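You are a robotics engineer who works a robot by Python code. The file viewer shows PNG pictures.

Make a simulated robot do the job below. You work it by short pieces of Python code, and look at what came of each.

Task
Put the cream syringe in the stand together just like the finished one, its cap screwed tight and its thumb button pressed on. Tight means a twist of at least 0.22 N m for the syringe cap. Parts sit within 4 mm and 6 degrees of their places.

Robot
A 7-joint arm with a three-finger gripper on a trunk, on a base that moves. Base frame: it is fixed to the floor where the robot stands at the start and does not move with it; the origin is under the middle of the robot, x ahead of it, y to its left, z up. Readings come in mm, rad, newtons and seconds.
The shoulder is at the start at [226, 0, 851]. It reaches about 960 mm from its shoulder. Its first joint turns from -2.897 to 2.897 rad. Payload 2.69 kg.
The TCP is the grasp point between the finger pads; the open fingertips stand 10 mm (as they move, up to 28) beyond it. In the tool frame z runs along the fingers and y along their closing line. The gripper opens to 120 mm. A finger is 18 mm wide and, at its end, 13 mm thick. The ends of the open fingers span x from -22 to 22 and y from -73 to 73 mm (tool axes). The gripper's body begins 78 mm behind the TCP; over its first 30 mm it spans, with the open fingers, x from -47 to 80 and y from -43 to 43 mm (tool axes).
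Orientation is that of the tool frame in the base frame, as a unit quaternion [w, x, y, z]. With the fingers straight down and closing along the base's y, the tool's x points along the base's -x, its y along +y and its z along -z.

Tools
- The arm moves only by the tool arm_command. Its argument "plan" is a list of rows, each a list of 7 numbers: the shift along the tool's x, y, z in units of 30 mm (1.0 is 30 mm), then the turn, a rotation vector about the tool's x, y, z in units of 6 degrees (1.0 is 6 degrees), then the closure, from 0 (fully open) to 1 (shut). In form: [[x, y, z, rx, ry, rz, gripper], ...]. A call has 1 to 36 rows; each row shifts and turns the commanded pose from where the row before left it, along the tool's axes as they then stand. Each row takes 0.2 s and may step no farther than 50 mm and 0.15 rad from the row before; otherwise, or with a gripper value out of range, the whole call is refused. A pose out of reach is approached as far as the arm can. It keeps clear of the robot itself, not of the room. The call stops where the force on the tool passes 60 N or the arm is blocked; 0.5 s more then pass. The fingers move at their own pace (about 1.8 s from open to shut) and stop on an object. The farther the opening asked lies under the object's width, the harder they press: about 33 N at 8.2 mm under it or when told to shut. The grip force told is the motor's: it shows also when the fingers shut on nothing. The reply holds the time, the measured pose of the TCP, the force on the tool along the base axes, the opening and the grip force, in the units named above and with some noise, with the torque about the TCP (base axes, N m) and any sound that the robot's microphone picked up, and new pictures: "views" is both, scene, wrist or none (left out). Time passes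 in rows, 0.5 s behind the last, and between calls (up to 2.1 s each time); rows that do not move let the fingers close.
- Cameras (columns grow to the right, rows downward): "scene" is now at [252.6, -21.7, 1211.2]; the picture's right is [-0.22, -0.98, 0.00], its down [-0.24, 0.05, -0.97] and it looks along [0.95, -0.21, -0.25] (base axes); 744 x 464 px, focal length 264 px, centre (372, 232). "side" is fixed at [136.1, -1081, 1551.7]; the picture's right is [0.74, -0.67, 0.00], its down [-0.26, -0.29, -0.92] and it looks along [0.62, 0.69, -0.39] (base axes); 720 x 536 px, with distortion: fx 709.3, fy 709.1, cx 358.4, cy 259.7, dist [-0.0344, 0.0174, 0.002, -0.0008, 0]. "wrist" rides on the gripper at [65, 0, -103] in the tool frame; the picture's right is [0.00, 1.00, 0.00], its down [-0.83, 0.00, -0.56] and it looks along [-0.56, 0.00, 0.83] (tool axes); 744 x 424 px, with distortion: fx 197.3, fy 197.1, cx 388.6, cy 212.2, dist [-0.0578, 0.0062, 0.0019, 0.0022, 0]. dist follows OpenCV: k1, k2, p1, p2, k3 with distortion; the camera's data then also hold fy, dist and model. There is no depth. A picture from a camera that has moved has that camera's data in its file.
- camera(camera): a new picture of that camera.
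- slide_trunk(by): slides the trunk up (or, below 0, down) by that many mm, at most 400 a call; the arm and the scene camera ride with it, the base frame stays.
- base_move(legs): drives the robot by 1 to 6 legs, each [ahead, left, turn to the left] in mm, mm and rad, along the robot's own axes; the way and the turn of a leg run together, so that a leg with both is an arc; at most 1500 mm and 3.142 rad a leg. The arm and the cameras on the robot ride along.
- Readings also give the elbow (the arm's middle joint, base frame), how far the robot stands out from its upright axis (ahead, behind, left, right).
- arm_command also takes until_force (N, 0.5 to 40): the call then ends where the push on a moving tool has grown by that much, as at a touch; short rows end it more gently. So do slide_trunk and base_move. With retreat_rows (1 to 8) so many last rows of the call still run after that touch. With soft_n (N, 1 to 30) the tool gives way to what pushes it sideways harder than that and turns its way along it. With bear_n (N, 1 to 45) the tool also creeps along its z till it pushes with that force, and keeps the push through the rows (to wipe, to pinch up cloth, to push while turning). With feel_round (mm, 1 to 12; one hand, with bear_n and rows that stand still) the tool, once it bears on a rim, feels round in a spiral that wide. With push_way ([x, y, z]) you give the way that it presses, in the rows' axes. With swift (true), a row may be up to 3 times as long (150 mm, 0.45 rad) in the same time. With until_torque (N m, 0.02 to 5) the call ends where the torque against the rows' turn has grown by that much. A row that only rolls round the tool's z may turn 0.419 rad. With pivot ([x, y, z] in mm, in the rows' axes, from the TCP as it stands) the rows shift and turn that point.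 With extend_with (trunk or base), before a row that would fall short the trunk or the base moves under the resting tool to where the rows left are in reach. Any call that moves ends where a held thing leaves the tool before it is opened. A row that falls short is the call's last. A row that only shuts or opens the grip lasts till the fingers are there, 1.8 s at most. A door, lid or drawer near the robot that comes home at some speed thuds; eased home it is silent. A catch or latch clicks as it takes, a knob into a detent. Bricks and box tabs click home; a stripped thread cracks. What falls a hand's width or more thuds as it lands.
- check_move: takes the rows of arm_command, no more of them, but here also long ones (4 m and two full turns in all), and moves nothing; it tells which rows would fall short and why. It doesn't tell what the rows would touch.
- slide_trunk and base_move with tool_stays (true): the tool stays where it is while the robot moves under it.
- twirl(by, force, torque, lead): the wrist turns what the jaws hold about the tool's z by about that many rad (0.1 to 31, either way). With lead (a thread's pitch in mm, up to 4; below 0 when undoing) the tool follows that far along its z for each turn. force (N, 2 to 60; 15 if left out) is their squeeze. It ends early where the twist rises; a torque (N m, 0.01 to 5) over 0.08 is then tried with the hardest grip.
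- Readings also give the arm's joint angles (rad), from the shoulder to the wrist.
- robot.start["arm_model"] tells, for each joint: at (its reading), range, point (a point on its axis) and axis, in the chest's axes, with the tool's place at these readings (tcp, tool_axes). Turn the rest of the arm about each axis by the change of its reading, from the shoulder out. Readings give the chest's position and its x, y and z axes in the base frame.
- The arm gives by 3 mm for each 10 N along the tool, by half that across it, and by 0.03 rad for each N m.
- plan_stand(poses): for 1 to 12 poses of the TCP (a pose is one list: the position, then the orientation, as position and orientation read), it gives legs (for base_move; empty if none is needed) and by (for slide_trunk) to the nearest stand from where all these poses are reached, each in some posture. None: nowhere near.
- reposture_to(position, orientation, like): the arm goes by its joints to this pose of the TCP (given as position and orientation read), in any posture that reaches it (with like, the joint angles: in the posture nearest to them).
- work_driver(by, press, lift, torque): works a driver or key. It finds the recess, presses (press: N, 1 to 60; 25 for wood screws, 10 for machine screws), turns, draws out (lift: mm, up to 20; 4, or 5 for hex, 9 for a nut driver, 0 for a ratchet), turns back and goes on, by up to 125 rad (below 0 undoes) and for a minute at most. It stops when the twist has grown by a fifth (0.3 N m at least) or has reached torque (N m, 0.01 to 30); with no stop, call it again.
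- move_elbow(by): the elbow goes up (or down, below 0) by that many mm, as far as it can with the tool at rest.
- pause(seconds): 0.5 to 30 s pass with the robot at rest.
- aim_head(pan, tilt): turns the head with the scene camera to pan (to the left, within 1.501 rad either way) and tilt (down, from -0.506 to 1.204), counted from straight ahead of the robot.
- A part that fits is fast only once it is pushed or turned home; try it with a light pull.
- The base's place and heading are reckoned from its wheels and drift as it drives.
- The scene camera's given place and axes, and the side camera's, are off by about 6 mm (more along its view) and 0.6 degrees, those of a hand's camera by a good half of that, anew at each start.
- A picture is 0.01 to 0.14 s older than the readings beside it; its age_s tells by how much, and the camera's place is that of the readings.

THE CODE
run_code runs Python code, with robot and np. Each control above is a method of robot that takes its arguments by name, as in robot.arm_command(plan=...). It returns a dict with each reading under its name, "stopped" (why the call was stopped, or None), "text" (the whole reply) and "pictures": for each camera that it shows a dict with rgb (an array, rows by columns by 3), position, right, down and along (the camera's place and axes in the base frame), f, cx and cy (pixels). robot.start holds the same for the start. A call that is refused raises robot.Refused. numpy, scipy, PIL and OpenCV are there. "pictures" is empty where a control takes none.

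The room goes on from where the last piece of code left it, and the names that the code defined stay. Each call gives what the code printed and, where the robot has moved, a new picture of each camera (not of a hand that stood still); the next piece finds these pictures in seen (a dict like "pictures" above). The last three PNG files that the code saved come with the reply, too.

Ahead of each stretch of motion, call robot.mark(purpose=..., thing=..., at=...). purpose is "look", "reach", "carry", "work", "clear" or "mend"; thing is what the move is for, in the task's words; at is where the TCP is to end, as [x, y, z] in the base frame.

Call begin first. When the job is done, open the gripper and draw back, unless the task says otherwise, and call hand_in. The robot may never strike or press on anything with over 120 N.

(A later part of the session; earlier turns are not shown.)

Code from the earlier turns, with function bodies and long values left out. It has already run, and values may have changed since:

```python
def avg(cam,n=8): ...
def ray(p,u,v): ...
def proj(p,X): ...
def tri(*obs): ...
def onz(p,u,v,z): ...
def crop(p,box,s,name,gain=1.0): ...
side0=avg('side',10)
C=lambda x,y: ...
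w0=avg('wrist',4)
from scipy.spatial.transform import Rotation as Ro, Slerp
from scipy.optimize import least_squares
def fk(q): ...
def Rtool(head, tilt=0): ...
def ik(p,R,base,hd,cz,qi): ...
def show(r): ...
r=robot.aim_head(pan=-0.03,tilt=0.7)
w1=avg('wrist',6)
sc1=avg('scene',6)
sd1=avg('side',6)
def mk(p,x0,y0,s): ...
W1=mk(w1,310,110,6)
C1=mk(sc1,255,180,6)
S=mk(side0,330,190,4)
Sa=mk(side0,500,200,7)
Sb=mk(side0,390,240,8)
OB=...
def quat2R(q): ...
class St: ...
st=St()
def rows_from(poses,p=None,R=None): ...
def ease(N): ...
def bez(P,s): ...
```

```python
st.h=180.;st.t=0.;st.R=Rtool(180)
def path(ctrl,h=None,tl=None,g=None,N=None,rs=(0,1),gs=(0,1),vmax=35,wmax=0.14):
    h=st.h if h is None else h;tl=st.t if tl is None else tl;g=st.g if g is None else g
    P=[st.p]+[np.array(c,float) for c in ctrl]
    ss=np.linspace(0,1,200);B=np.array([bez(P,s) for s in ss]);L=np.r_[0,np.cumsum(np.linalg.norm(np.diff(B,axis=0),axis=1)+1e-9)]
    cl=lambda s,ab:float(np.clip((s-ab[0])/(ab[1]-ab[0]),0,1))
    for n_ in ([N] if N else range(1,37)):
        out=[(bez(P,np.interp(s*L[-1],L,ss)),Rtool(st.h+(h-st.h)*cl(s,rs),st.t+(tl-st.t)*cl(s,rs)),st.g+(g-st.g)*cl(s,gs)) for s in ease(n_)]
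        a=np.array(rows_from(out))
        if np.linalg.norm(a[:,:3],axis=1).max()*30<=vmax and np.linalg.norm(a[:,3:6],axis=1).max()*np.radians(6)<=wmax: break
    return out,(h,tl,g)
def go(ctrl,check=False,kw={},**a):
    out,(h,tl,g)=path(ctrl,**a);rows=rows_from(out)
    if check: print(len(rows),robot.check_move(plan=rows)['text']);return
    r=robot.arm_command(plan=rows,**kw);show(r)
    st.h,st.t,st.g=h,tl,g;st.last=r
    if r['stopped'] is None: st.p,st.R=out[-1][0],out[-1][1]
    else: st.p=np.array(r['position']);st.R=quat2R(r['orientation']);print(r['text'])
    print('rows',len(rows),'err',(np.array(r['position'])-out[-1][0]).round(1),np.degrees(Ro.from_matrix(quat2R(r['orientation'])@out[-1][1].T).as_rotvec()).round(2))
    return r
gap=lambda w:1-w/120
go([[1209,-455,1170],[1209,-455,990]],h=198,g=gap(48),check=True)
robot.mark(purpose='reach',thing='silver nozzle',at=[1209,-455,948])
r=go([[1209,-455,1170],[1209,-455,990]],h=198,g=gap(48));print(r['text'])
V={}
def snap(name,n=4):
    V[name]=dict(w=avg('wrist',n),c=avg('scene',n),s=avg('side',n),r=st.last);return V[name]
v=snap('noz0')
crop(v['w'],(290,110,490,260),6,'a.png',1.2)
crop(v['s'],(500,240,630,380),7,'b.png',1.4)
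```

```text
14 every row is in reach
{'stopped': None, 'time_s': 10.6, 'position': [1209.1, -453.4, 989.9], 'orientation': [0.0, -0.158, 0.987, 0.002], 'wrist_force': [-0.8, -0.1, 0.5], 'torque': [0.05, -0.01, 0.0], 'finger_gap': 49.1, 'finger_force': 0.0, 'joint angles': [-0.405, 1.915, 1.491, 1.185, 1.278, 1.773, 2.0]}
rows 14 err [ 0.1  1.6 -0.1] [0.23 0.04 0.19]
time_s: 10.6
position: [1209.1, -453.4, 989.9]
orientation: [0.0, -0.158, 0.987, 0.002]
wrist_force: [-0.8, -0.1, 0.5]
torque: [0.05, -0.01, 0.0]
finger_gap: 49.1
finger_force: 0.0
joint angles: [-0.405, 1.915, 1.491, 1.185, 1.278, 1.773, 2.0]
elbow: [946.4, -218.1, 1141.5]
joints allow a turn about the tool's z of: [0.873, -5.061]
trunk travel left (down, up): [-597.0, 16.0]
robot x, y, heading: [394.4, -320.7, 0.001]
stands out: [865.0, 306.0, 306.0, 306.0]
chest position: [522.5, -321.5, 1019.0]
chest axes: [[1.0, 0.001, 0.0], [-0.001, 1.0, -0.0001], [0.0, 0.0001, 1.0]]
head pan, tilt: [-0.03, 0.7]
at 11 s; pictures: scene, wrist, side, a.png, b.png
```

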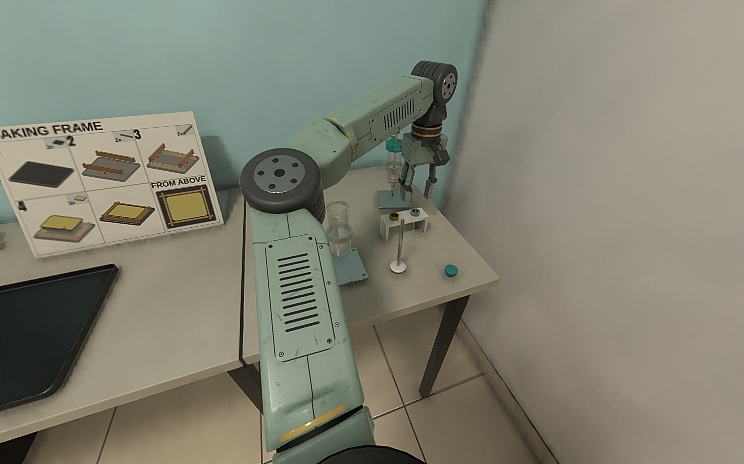

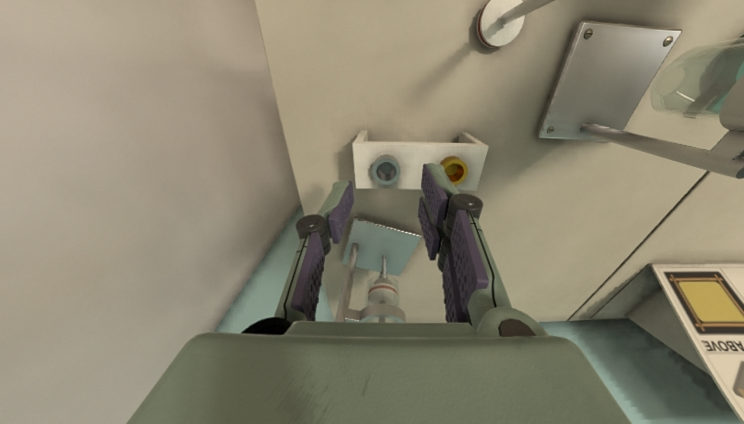

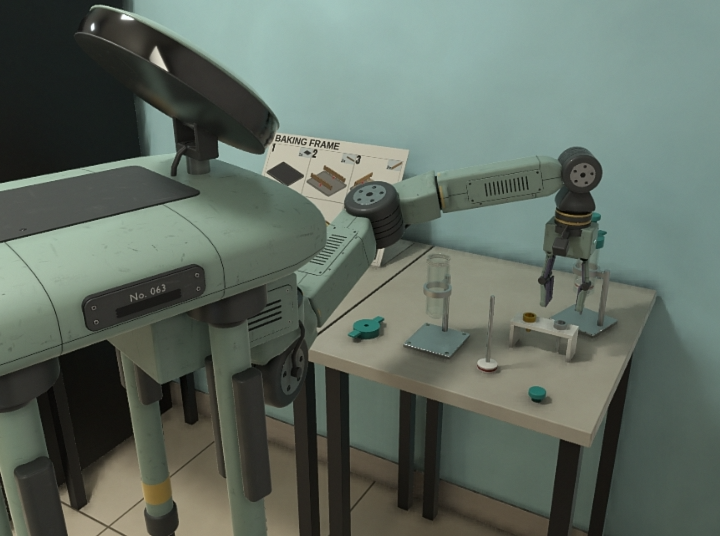

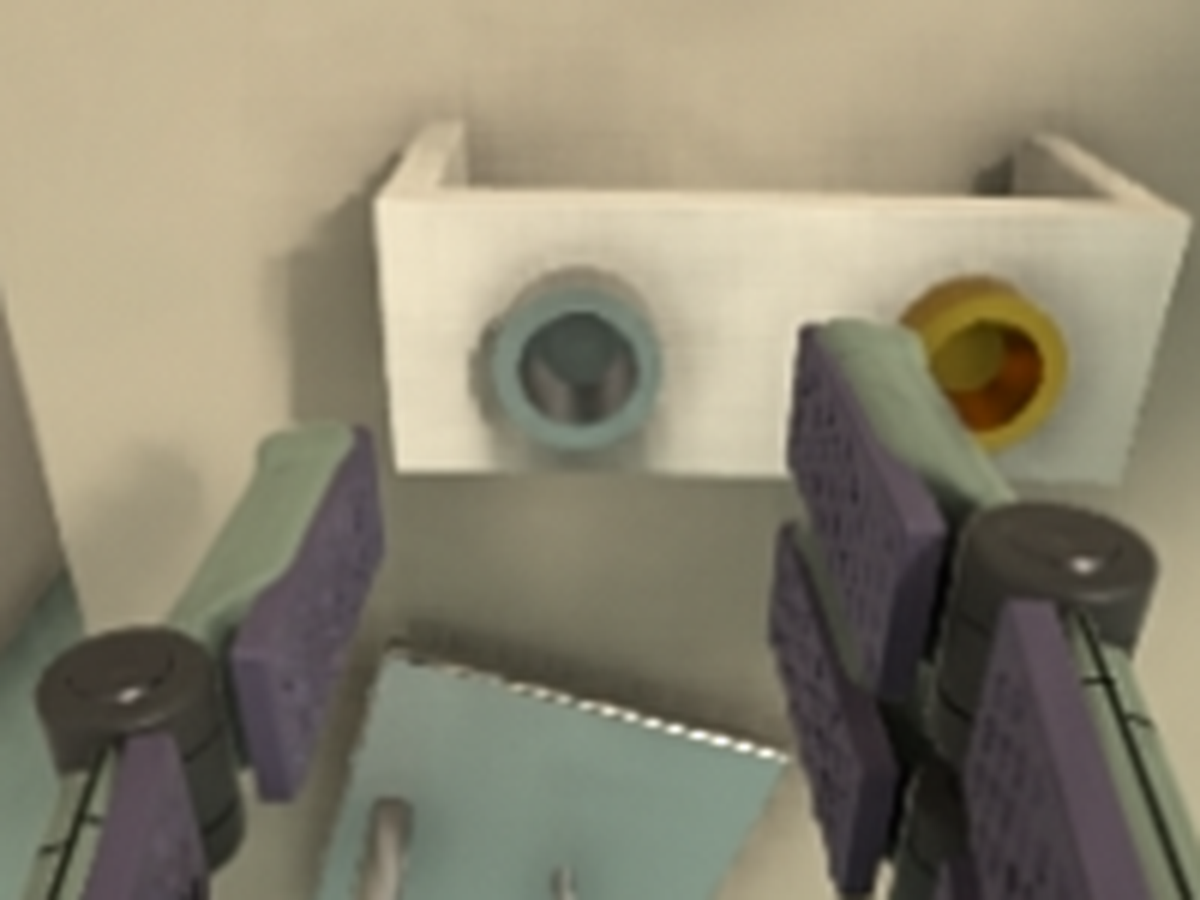

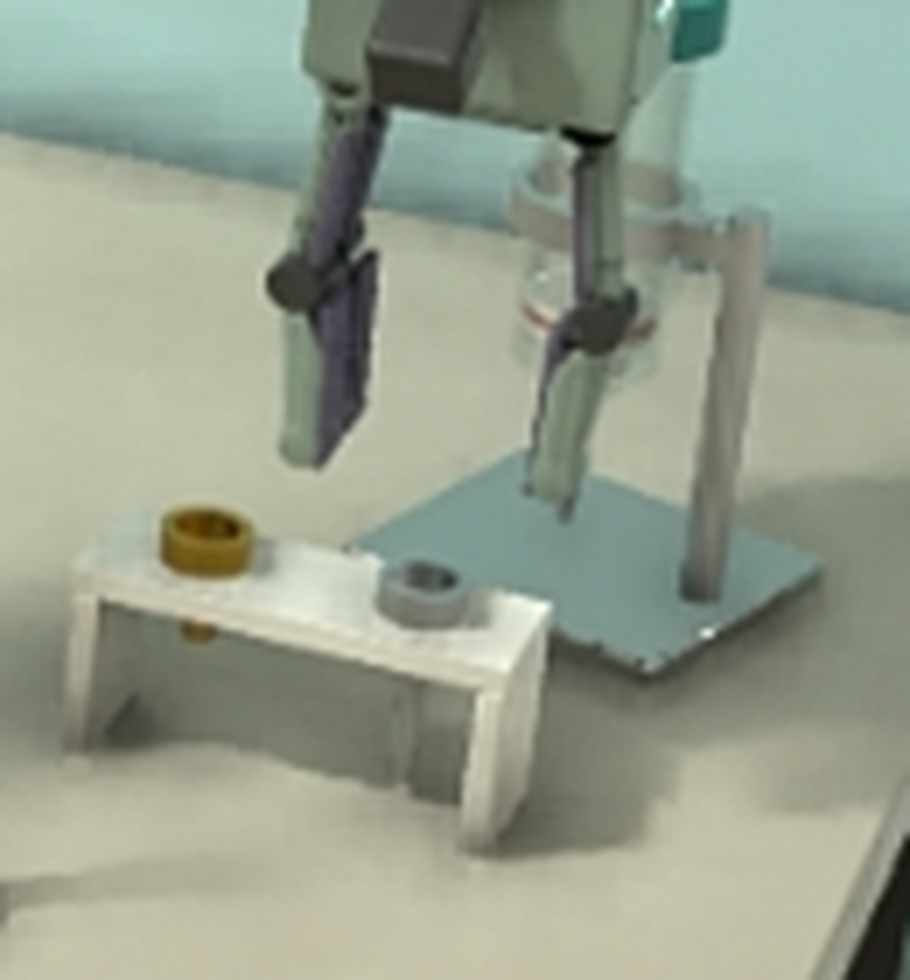

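```python
crop(v['w'],(460,0,744,190),5,'a.png',1.2)
crop(w0,(455,165,555,295),8,'b.png',1.8)
crop(w0,(220,180,320,280),8,'c.png',1.8)
def camR(p): return np.stack([p['right'],p['down'],p['along']],1)
for p,rr in ((w0,robot.start),(v['w'],v['r'])):
    R=quat2R(rr['orientation']);print(R.T@(p['position']-np.array(rr['position'])),(R.T@camR(p)).round(4))
W2=mk(v['w'],290,110,6)
print(tri(W2(578,368),OB['silver'][2]),tri(W2(986,374),OB['gold'][2]))
print(tri(W2(578,368),OB['silver'][0]),tri(W2(986,374),OB['gold'][0]))
for i in range(4):
    p=robot.camera(camera='wrist')['pictures']['wrist'];print(p['position'],p['along'])
```

```text
[  66.59346661   -0.5        -103.33339347] [[ 0.0044 -0.8321 -0.5545]
 [ 1.      0.0042  0.0016]
 [ 0.001  -0.5545  0.8321]]
[  64.44445436    0.13242748 -103.44106904] [[ 0.0051 -0.8319 -0.5549]
 [ 1.      0.005   0.0019]
 [ 0.0012 -0.555   0.8319]]
(array([1211.3, -455. ,  928.6]), [0.3, 0.3]) (array([1192.7, -397.8,  929.1]), [0.4, 0.4])
(array([1211.5, -455.6,  925.7]), [1.3, 1.3]) (array([1192.1, -397.9,  927. ]), [1.6, 1.6])
[1147.9 -473.8 1093.3] [ 0.5261  0.1783 -0.8315]
[1147.9 -473.8 1093.3] [ 0.5261  0.1783 -0.8315]
[1147.9 -473.8 1093.3] [ 0.5261  0.1783 -0.8315]
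[1147.9 -473.8 1093.3] [ 0.5261  0.1783 -0.8315]
at 11 s; pictures: a.png, b.png, c.png
```

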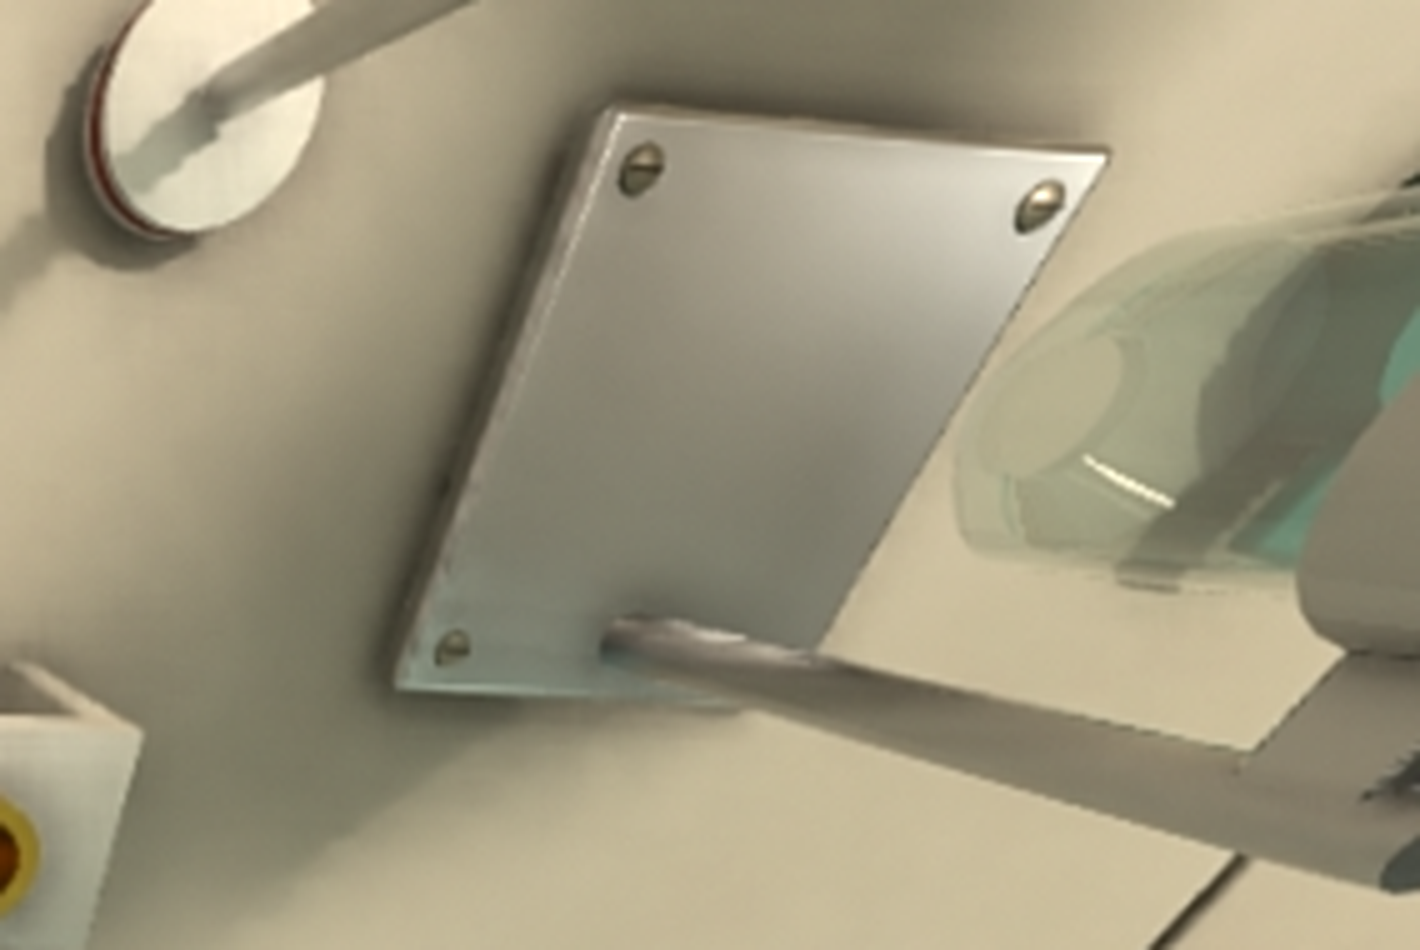

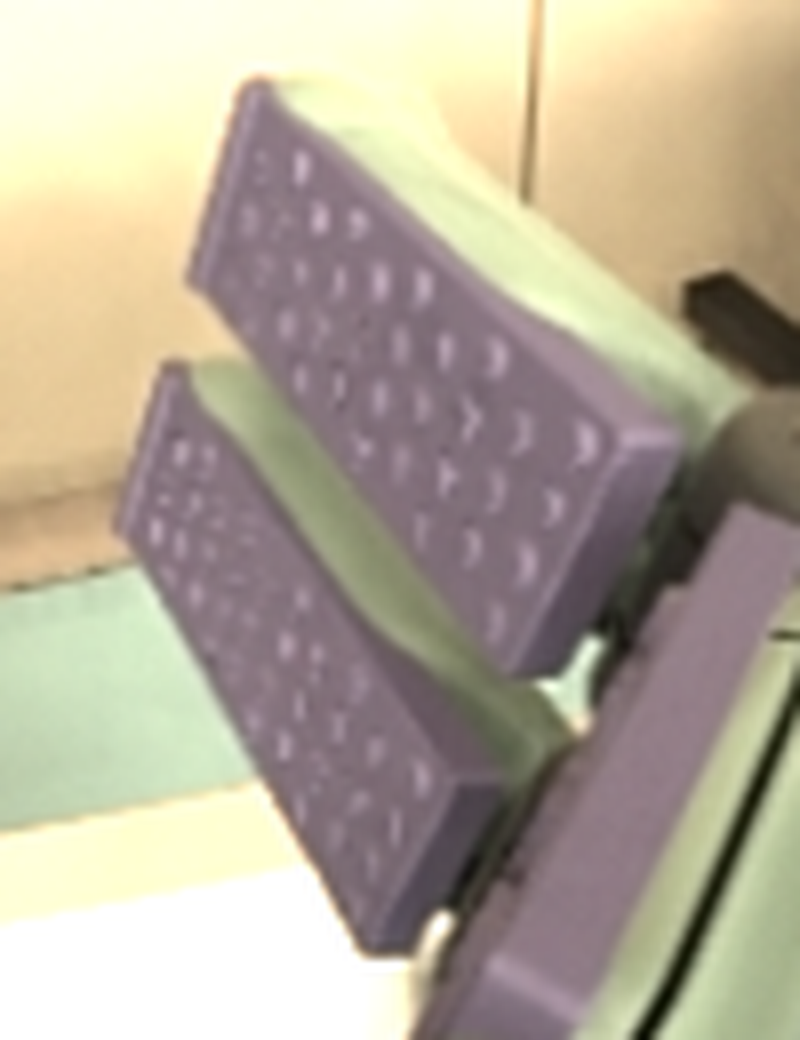

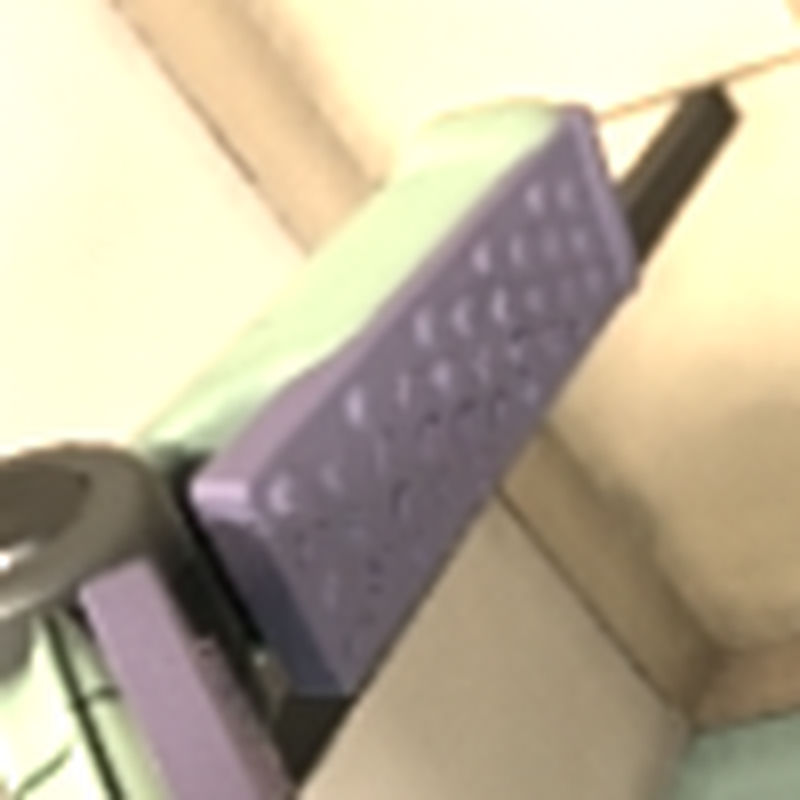

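```python
RC=Ro.from_matrix(np.array([[.005,-.832,-.5547],[1,.005,.0018],[.0012,-.5547,.832]])).as_matrix();PC=np.array([64.8,-.2,-103.3])
def toolcam(dp=np.zeros(3),dr=np.zeros(3)):
    p=dict(w0);R=RC@Ro.from_rotvec(dr).as_matrix();p.update(position=PC+dp,right=R[:,0],down=R[:,1],along=R[:,2]);return p
def ony(p,u,v_,y):
    o,r=ray(p,u,v_);return (o+r*(y-o[1])/r[1]).round(1)
tc=toolcam();Fr=mk(tc,455,165,8);Fl=mk(tc,220,180,8);F2=mk(tc,290,110,6)
for xy in [(248,78),(188,280),(166,362),(114,528),(625,432),(505,676),(455,778),(365,955)]: print(ony(*Fr(*xy),59.9))
for xy in [(590,104),(638,280),(250,488),(345,694)]: print(ony(*Fl(*xy),-59.9))
for xy in [(800,325),(787,465),(780,524),(768,634),(912,535),(880,700)]: print(ony(*F2(*xy),24.5))
for xy in [(371,428),(385,552),(262,655),(290,800)]: print(ony(*F2(*xy),-24.5))
```

```text
[17.9 59.9 10.2]
[-0.4 59.9 10.5]
[-8.4 59.9 10.2]
[-27.3  59.9  10.8]
[ 18.6  59.9 -38. ]
[  1.2  59.9 -38.1]
[ -7.2  59.9 -38.3]
[-24.3  59.9 -38.4]
[  7.4 -59.9   4.7]
[ -9.1 -59.9   4.3]
[  8.4 -59.9 -41.2]
[ -7.3 -59.9 -41.9]
[15.7 24.5 33.7]
[-2.6 24.5 32.8]
[-11.6  24.5  33.4]
[-29.5  24.5  33.9]
[ 19.5  24.5 -23.7]
[  2.7  24.5 -22.9]
[ 10.5 -24.5  15.1]
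[ -5.6 -24.5  15.6]
[ 14.3 -24.5 -32.9]
[ -0.2 -24.5 -32.7]
at 11 s; pictures: none, as the robot has not moved
```

```python
for p in (w0,w1,v['w']): p['cam']='w'
for p in (side0,sd1,v['s']): p['cam']='s'
for p in (sc1,v['c']): p['cam']='c'
tc['cam']='w'
def snap(name,n=4):
    V[name]=dict(w=avg('wrist',n),c=avg('scene',n),s=avg('side',n),r=st.last)
    for k in 'wcs': V[name][k]['cam']=k
    return V[name]
W2b=mk(v['w'],460,0,5)
OB['silver'].append(W2(578,368));OB['gold'].append(W2(986,374))
OB['s1'].append(W2b(1040,207));OB['s2'].append(W2b(641,169));OB['s3'].append(W2b(452,648));OB['piston'].append(W2b(215,104))
FO=[(Fr(248,78),22,59.9,'o',0),(Fr(188,280),4,59.9,'o',0),(Fr(166,362),-4,59.9,'o',0),(Fr(114,528),-22,59.9,'o',0),
(Fr(625,432),22,59.9,'o',1),(Fr(505,676),4,59.9,'o',1),(Fr(455,778),-4,59.9,'o',1),(Fr(365,955),-22,59.9,'o',1),
(Fl(590,104),9,-59.9,'o',0),(Fl(638,280),-9,-59.9,'o',0),(Fl(250,488),9,-59.9,'o',1),(Fl(345,694),-9,-59.9,'o',1),
(F2(800,325),22,24.5,'h',0),(F2(787,465),4,24.5,'h',0),(F2(780,524),-4,24.5,'h',0),(F2(768,634),-22,24.5,'h',0),(F2(912,535),22,24.5,'h',1),(F2(880,700),4,24.5,'h',1),
(F2(371,428),9,-24.5,'h',0),(F2(385,552),-9,-24.5,'h',0),(F2(262,655),9,-24.5,'h',1),(F2(290,800),-9,-24.5,'h',1)]
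CAL={k:np.zeros(6) for k in 'wcs'}
def cor(p,cal=None):
    c=(CAL if cal is None else cal)[p['cam']];R=camR(p);q=dict(p);R2=R@Ro.from_rotvec(np.radians(c[3:])).as_matrix()
    q.update(position=p['position']+R@c[:3],right=R2[:,0],down=R2[:,1],along=R2[:,2]);return q
def bundle(verbose=True):
    names=list(OB);X0=np.array([tri(*OB[k])[0] for k in names])
    def un(x): return {k:x[6*i:6*i+6] for i,k in enumerate('wcs')},x[18:22],x[22:].reshape(-1,3)
    def f(x):
        cal,fp,X=un(x);res=[]
        for k,Xk in zip(names,X):
            for p,u,v_ in OB[k]: res+=list((proj(cor(p,cal),Xk)[0]-[u,v_])/0.4)
        for (p,u,v_),fx,fy,o,b in FO:
            z=(fp[0] if o=='o' else fp[1])-b*fp[2]
            res+=list((proj(cor(p,cal),[fx,fy+np.sign(fy)*fp[3],z])[0]-[u,v_])/0.6)
        res+=list(cal['w']/[2,2,3,.3,.3,.3])+list(cal['c']/[5,5,8,.6,.6,.6])+list(cal['s']/[7,7,9,.6,.6,.6])+[(fp[0]-10)/1.0,fp[3]/.5]
        return np.array(res)
    s=least_squares(f,np.r_[np.zeros(18),10,25,47,0,X0.ravel()],loss='soft_l1',f_scale=2)
    cal,fp,X=un(s.x);CAL.update(cal)
    print({k:c.round(2) for k,c in cal.items()},fp.round(1),'rms',np.sqrt(np.mean(s.fun**2)).round(2))
    print('wrist cam in tool',cor(tc)['position'].round(1))
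    for k,Xk in zip(names,X): print(k,Xk.round(1),[np.linalg.norm(proj(cor(p),Xk)[0]-[u,v_]).round(1) for p,u,v_ in OB[k]] if verbose else '')
    return dict(zip(names,X))
np.set_printoptions(suppress=True,legacy='1.25')
PX=bundle()
Sn=mk(cor(v['s']),500,240,7);W2c=mk(cor(v['w']),290,110,6)
print('rack corners',tri(W2c(376,200),Sn(503,672)),tri(W2c(397,472),Sn(552,603)),tri(W2c(1188,218),Sn(76,566)))
print('collar d',np.linalg.norm(onz(*W2c(493,368),928)-onz(*W2c(662,368),928)))
```

```text
{'w': array([ 0.88, -2.8 , -2.1 ,  0.11,  0.33, -0.07]), 'c': array([ 0.52, -3.52,  4.04, -0.69,  0.01,  0.05]), 's': array([-1.88,  2.66, -9.36,  0.18, -0.14,  0.8 ])} [ 9.9 27.4 47.9  1.7] rms 1.05
wrist cam in tool [  68.3    0.7 -103.5]
button [1046.5 -517.   874.3] [0.2, 0.2, 0.1]
rodtop [1065.7 -396.  1007.2] [0.2, 0.4, 0.2]
piston [1064.1 -396.3  870.9] [0.3, 0.2, 0.3, 0.2]
gold [1189.2 -395.2  925.3] [0.5, 0.2, 0.2, 0.2]
silver [1208.7 -453.5  923.8] [0.3, 0.3, 0.4, 0.2]
cap [ 992.9 -141.8  877.9] [0.2, 0.2, 0.1]
s1 [1016.4 -239.1  868.7] [0.4, 0.1, 0.4, 0.3]
s2 [1041.1 -315.7  867.7] [0.1, 0.2, 0.2, 0.0]
s3 [1122.8 -289.7  867.7] [0.2, 0.2, 0.1, 0.0]
ring [1064.5 -266.7  981. ] [0.4, 0.5, 0.1]
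rack corners (array([1195.8, -488.1,  913.7]), [1.6, 1.6]) (array([1239.5, -474.9,  913.3]), [0.9, 0.9]) (array([1159.5, -373.5,  915.3]), [0.2, 0.2])
collar d 24.981993515330267
at 11 s; pictures: none, as the robot has not moved
```

```python
robot.mark(purpose='reach',thing='silver nozzle',at=[1208.7,-453.5,945.5])
r=go([[1208.6,-455,945.5]],g=gap(38),vmax=15)
v=snap('noz1')
crop(v['w'],(290,130,490,280),6,'a.png',1.2)
crop(v['s'],(510,280,610,360),10,'b.png',1.4)
```

```text
{'stopped': None, 'time_s': 11.8, 'position': [1208.2, -456.4, 945.6], 'orientation': [-0.001, -0.159, 0.987, -0.002], 'wrist_force': [-1.3, 0.0, 3.0], 'torque': [0.11, 0.04, 0.02], 'finger_gap': 38.4, 'finger_force': 0.4, 'joint angles': [-0.428, 1.871, 1.536, 1.255, 1.292, 1.693, 1.974]}
rows 5 err [-0.4 -1.4  0.1] [-0.24  0.08  0.3 ]
at 12 s; pictures: scene, wrist, side, a.png, b.png
```

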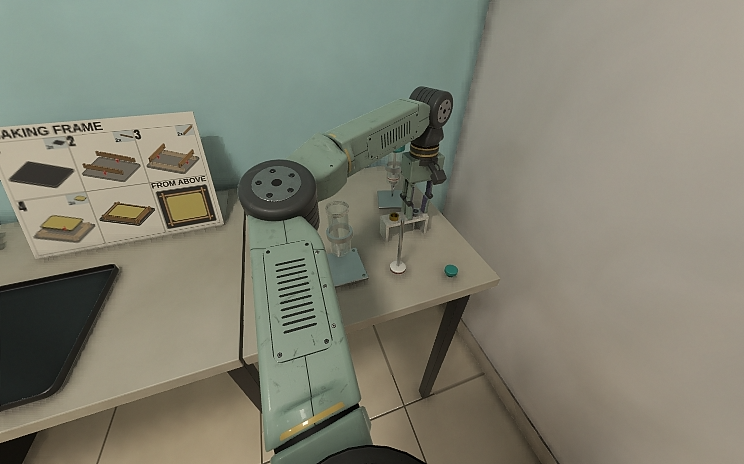

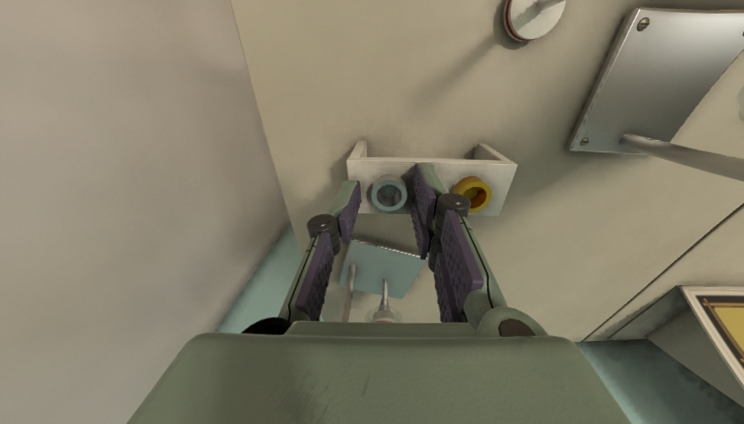

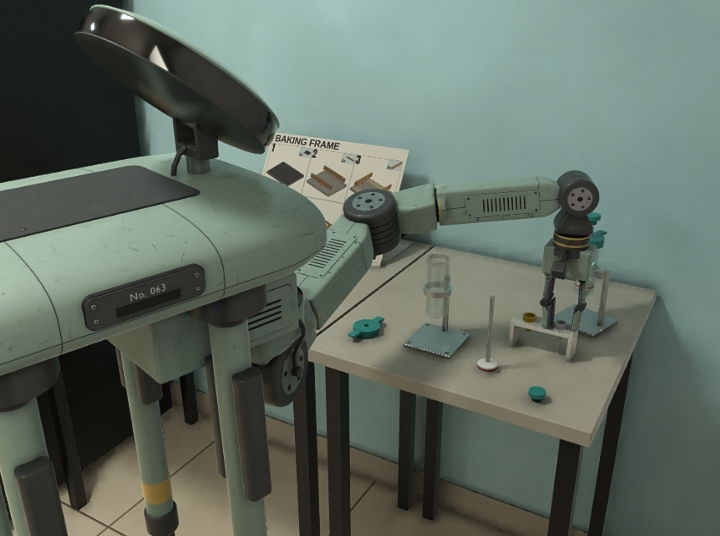

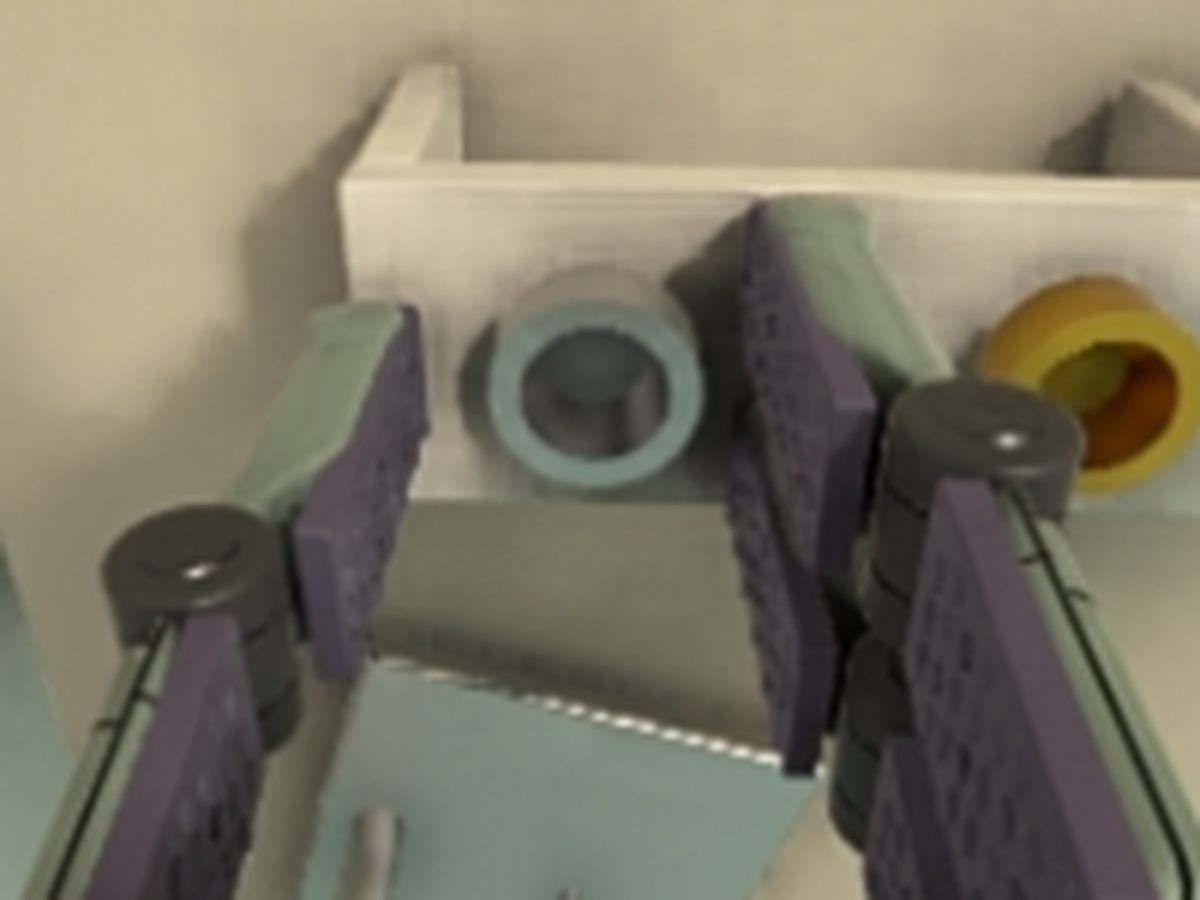

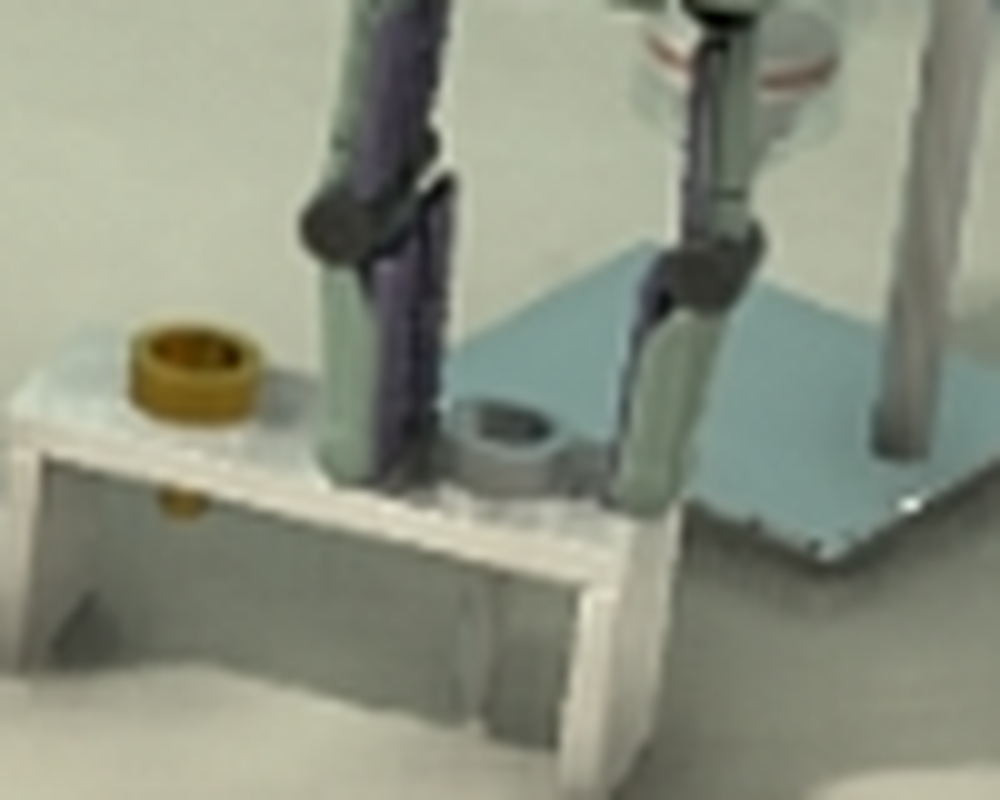

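```python
print(onz(*mk(cor(tc),290,130,6)(596,394),18.5))
robot.mark(purpose='reach',thing='silver nozzle',at=[1208.7,-454,947])
r=go([[1208.4,-453.6,947.2]],g=gap(20),N=3,gs=(0.3,1))
v=snap('noz2',2)
crop(v['w'],(290,130,490,280),6,'a.png',1.2)
```

```text
[ 1.7  1.8 18.5]
{'stopped': None, 'time_s': 12.9, 'position': [1209.3, -452.9, 946.8], 'orientation': [-0.001, -0.159, 0.987, -0.001], 'wrist_force': [0.1, -0.4, 0.6], 'torque': [0.0, -0.01, 0.03], 'finger_gap': 24.9, 'finger_force': 15.5, 'joint angles': [-0.431, 1.873, 1.534, 1.253, 1.292, 1.696, 1.977]}
rows 3 err [ 0.9  0.7 -0.4] [-0.13  0.1   0.3 ]
at 13 s; pictures: scene, wrist, side, a.png
```

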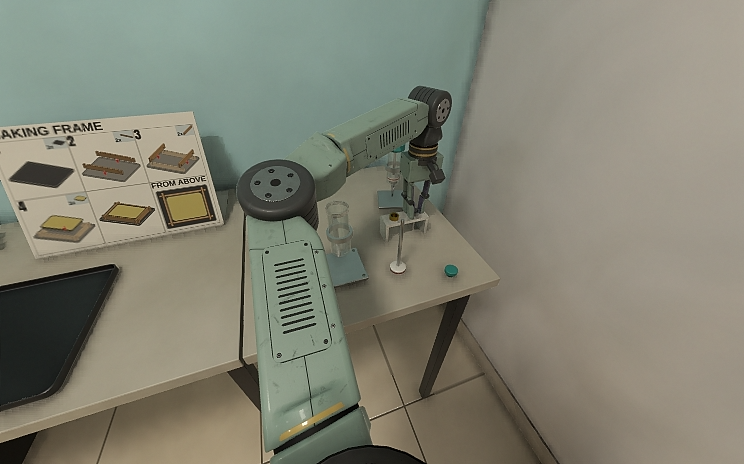

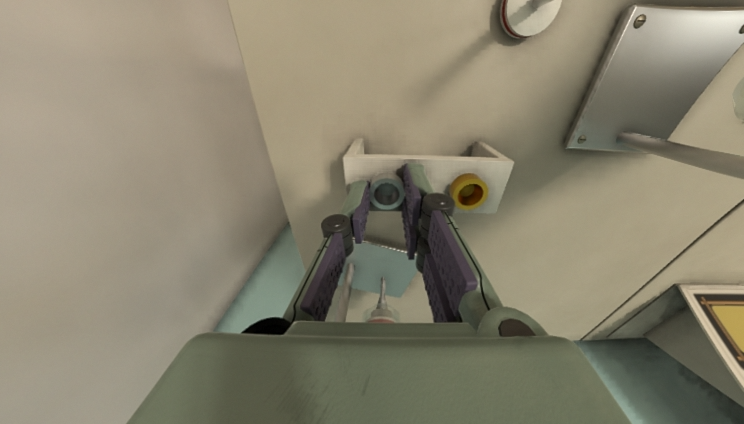

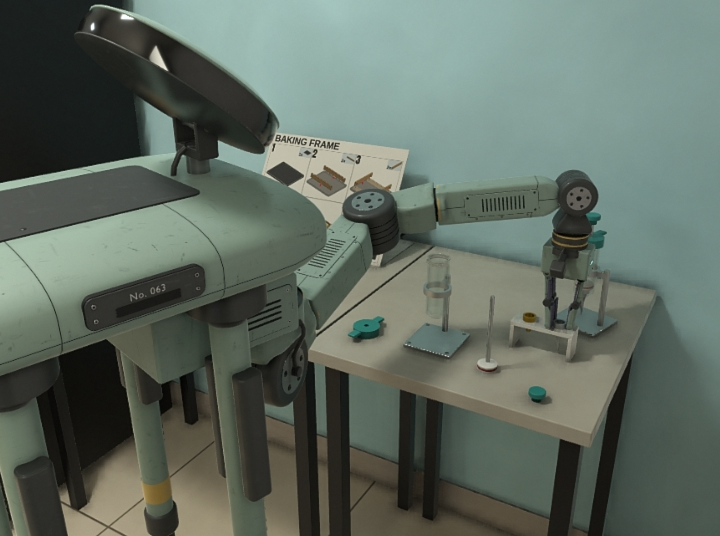

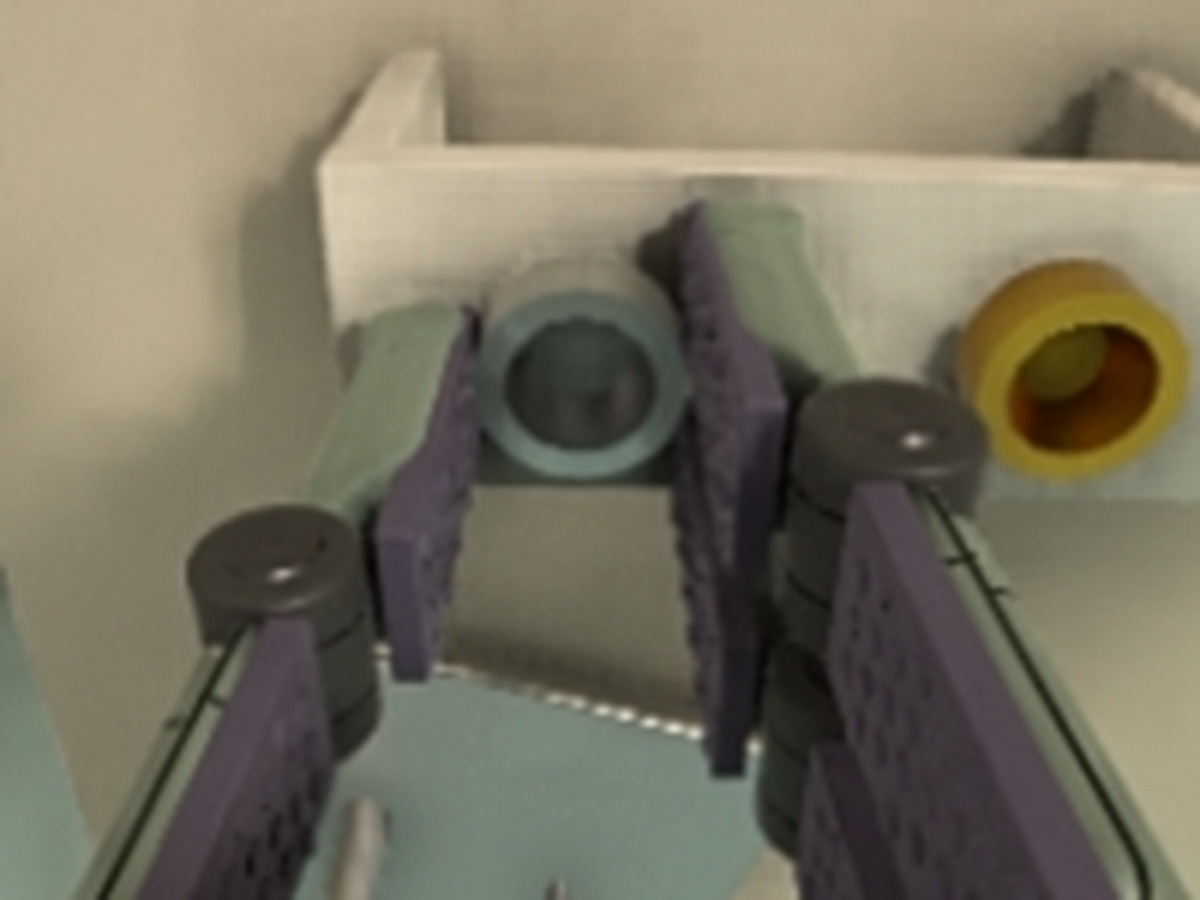

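```python
x,y,_=st.p
ctrl=[[x,y,1060],[x,y,1110],[x,y,1170],[1085,-293,1175],[1065.5,-266.5,1142]]
go(ctrl,h=378,rs=(0.16,1),wmax=0.148,check=True)
out,_=path(ctrl,h=378,rs=(0.16,1),wmax=0.148)
print(np.array([o[0] for o in out]).round())
```

```text
29 every row is in reach
[[1208. -454.  950.]
 [1208. -454.  957.]
 [1208. -454.  970.]
 [1208. -454.  985.]
 [1208. -454. 1001.]
 [1208. -453. 1016.]
 [1208. -453. 1031.]
 [1207. -452. 1046.]
 [1206. -451. 1061.]
 [1204. -448. 1076.]
 [1201. -444. 1091.]
 [1197. -439. 1104.]
 [1191. -432. 1117.]
 [1185. -423. 1127.]
 [1177. -413. 1135.]
 [1169. -402. 1142.]
 [1160. -390. 1148.]
 [1151. -379. 1152.]
 [1142. -367. 1155.]
 [1133. -355. 1157.]
 [1124. -343. 1158.]
 [1114. -331. 1159.]
 [1105. -319. 1159.]
 [1096. -307. 1158.]
 [1087. -295. 1156.]
 [1078. -283. 1152.]
 [1071. -273. 1148.]
 [1067. -268. 1144.]
 [1066. -266. 1142.]]
at 13 s; pictures: scene, wrist, side
```

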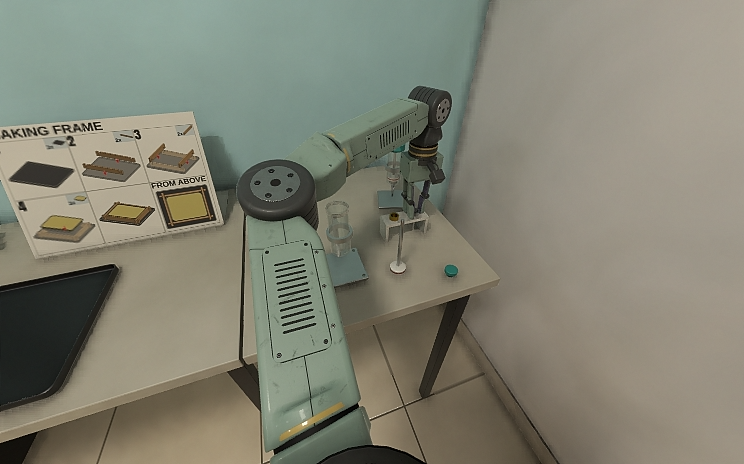

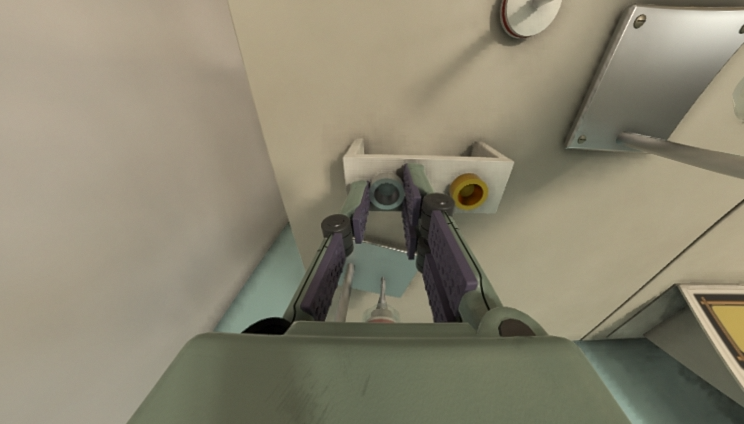

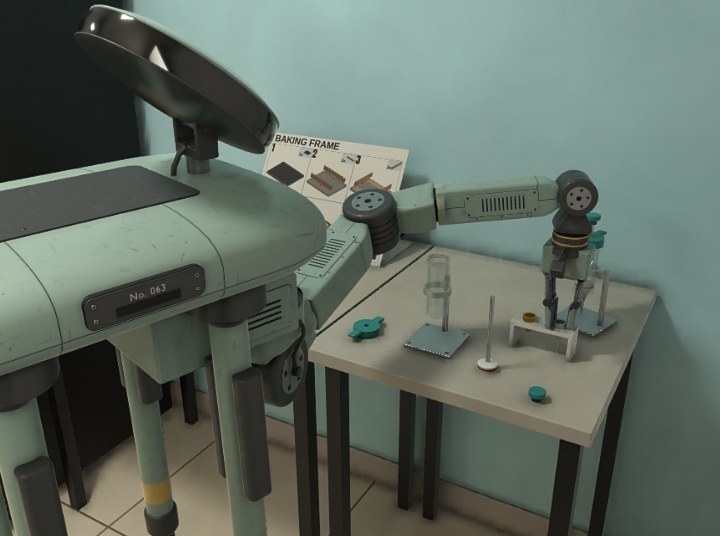

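```python
robot.mark(purpose='carry',thing='silver nozzle',at=[1065.5,-266.5,1078])
r=go(ctrl,h=378,rs=(0.16,1),wmax=0.148)
v=snap('bar0',6)
crop(v['w'],(290,80,490,230),6,'a.png',1.3)
crop(v['s'],(390,180,490,320),8,'b.png',1.4)
crop(v['c'],(290,130,390,270),8,'c.png',1.4)
```

```text
{'stopped': None, 'time_s': 19.0, 'position': [1066.2, -266.9, 1141.4], 'orientation': [0.001, 0.988, 0.158, 0.0], 'wrist_force': [-0.9, -1.0, -1.0], 'torque': [0.02, 0.01, -0.03], 'finger_gap': 24.9, 'finger_force': 15.4, 'joint angles': [-1.063, 2.162, 1.178, 1.506, 0.96, 1.929, -0.993]}
rows 29 err [ 0.7 -0.4 -0.6] [-0.11 -0.02  0.17]
at 19 s; pictures: scene, wrist, side, a.png, b.png, c.png
```

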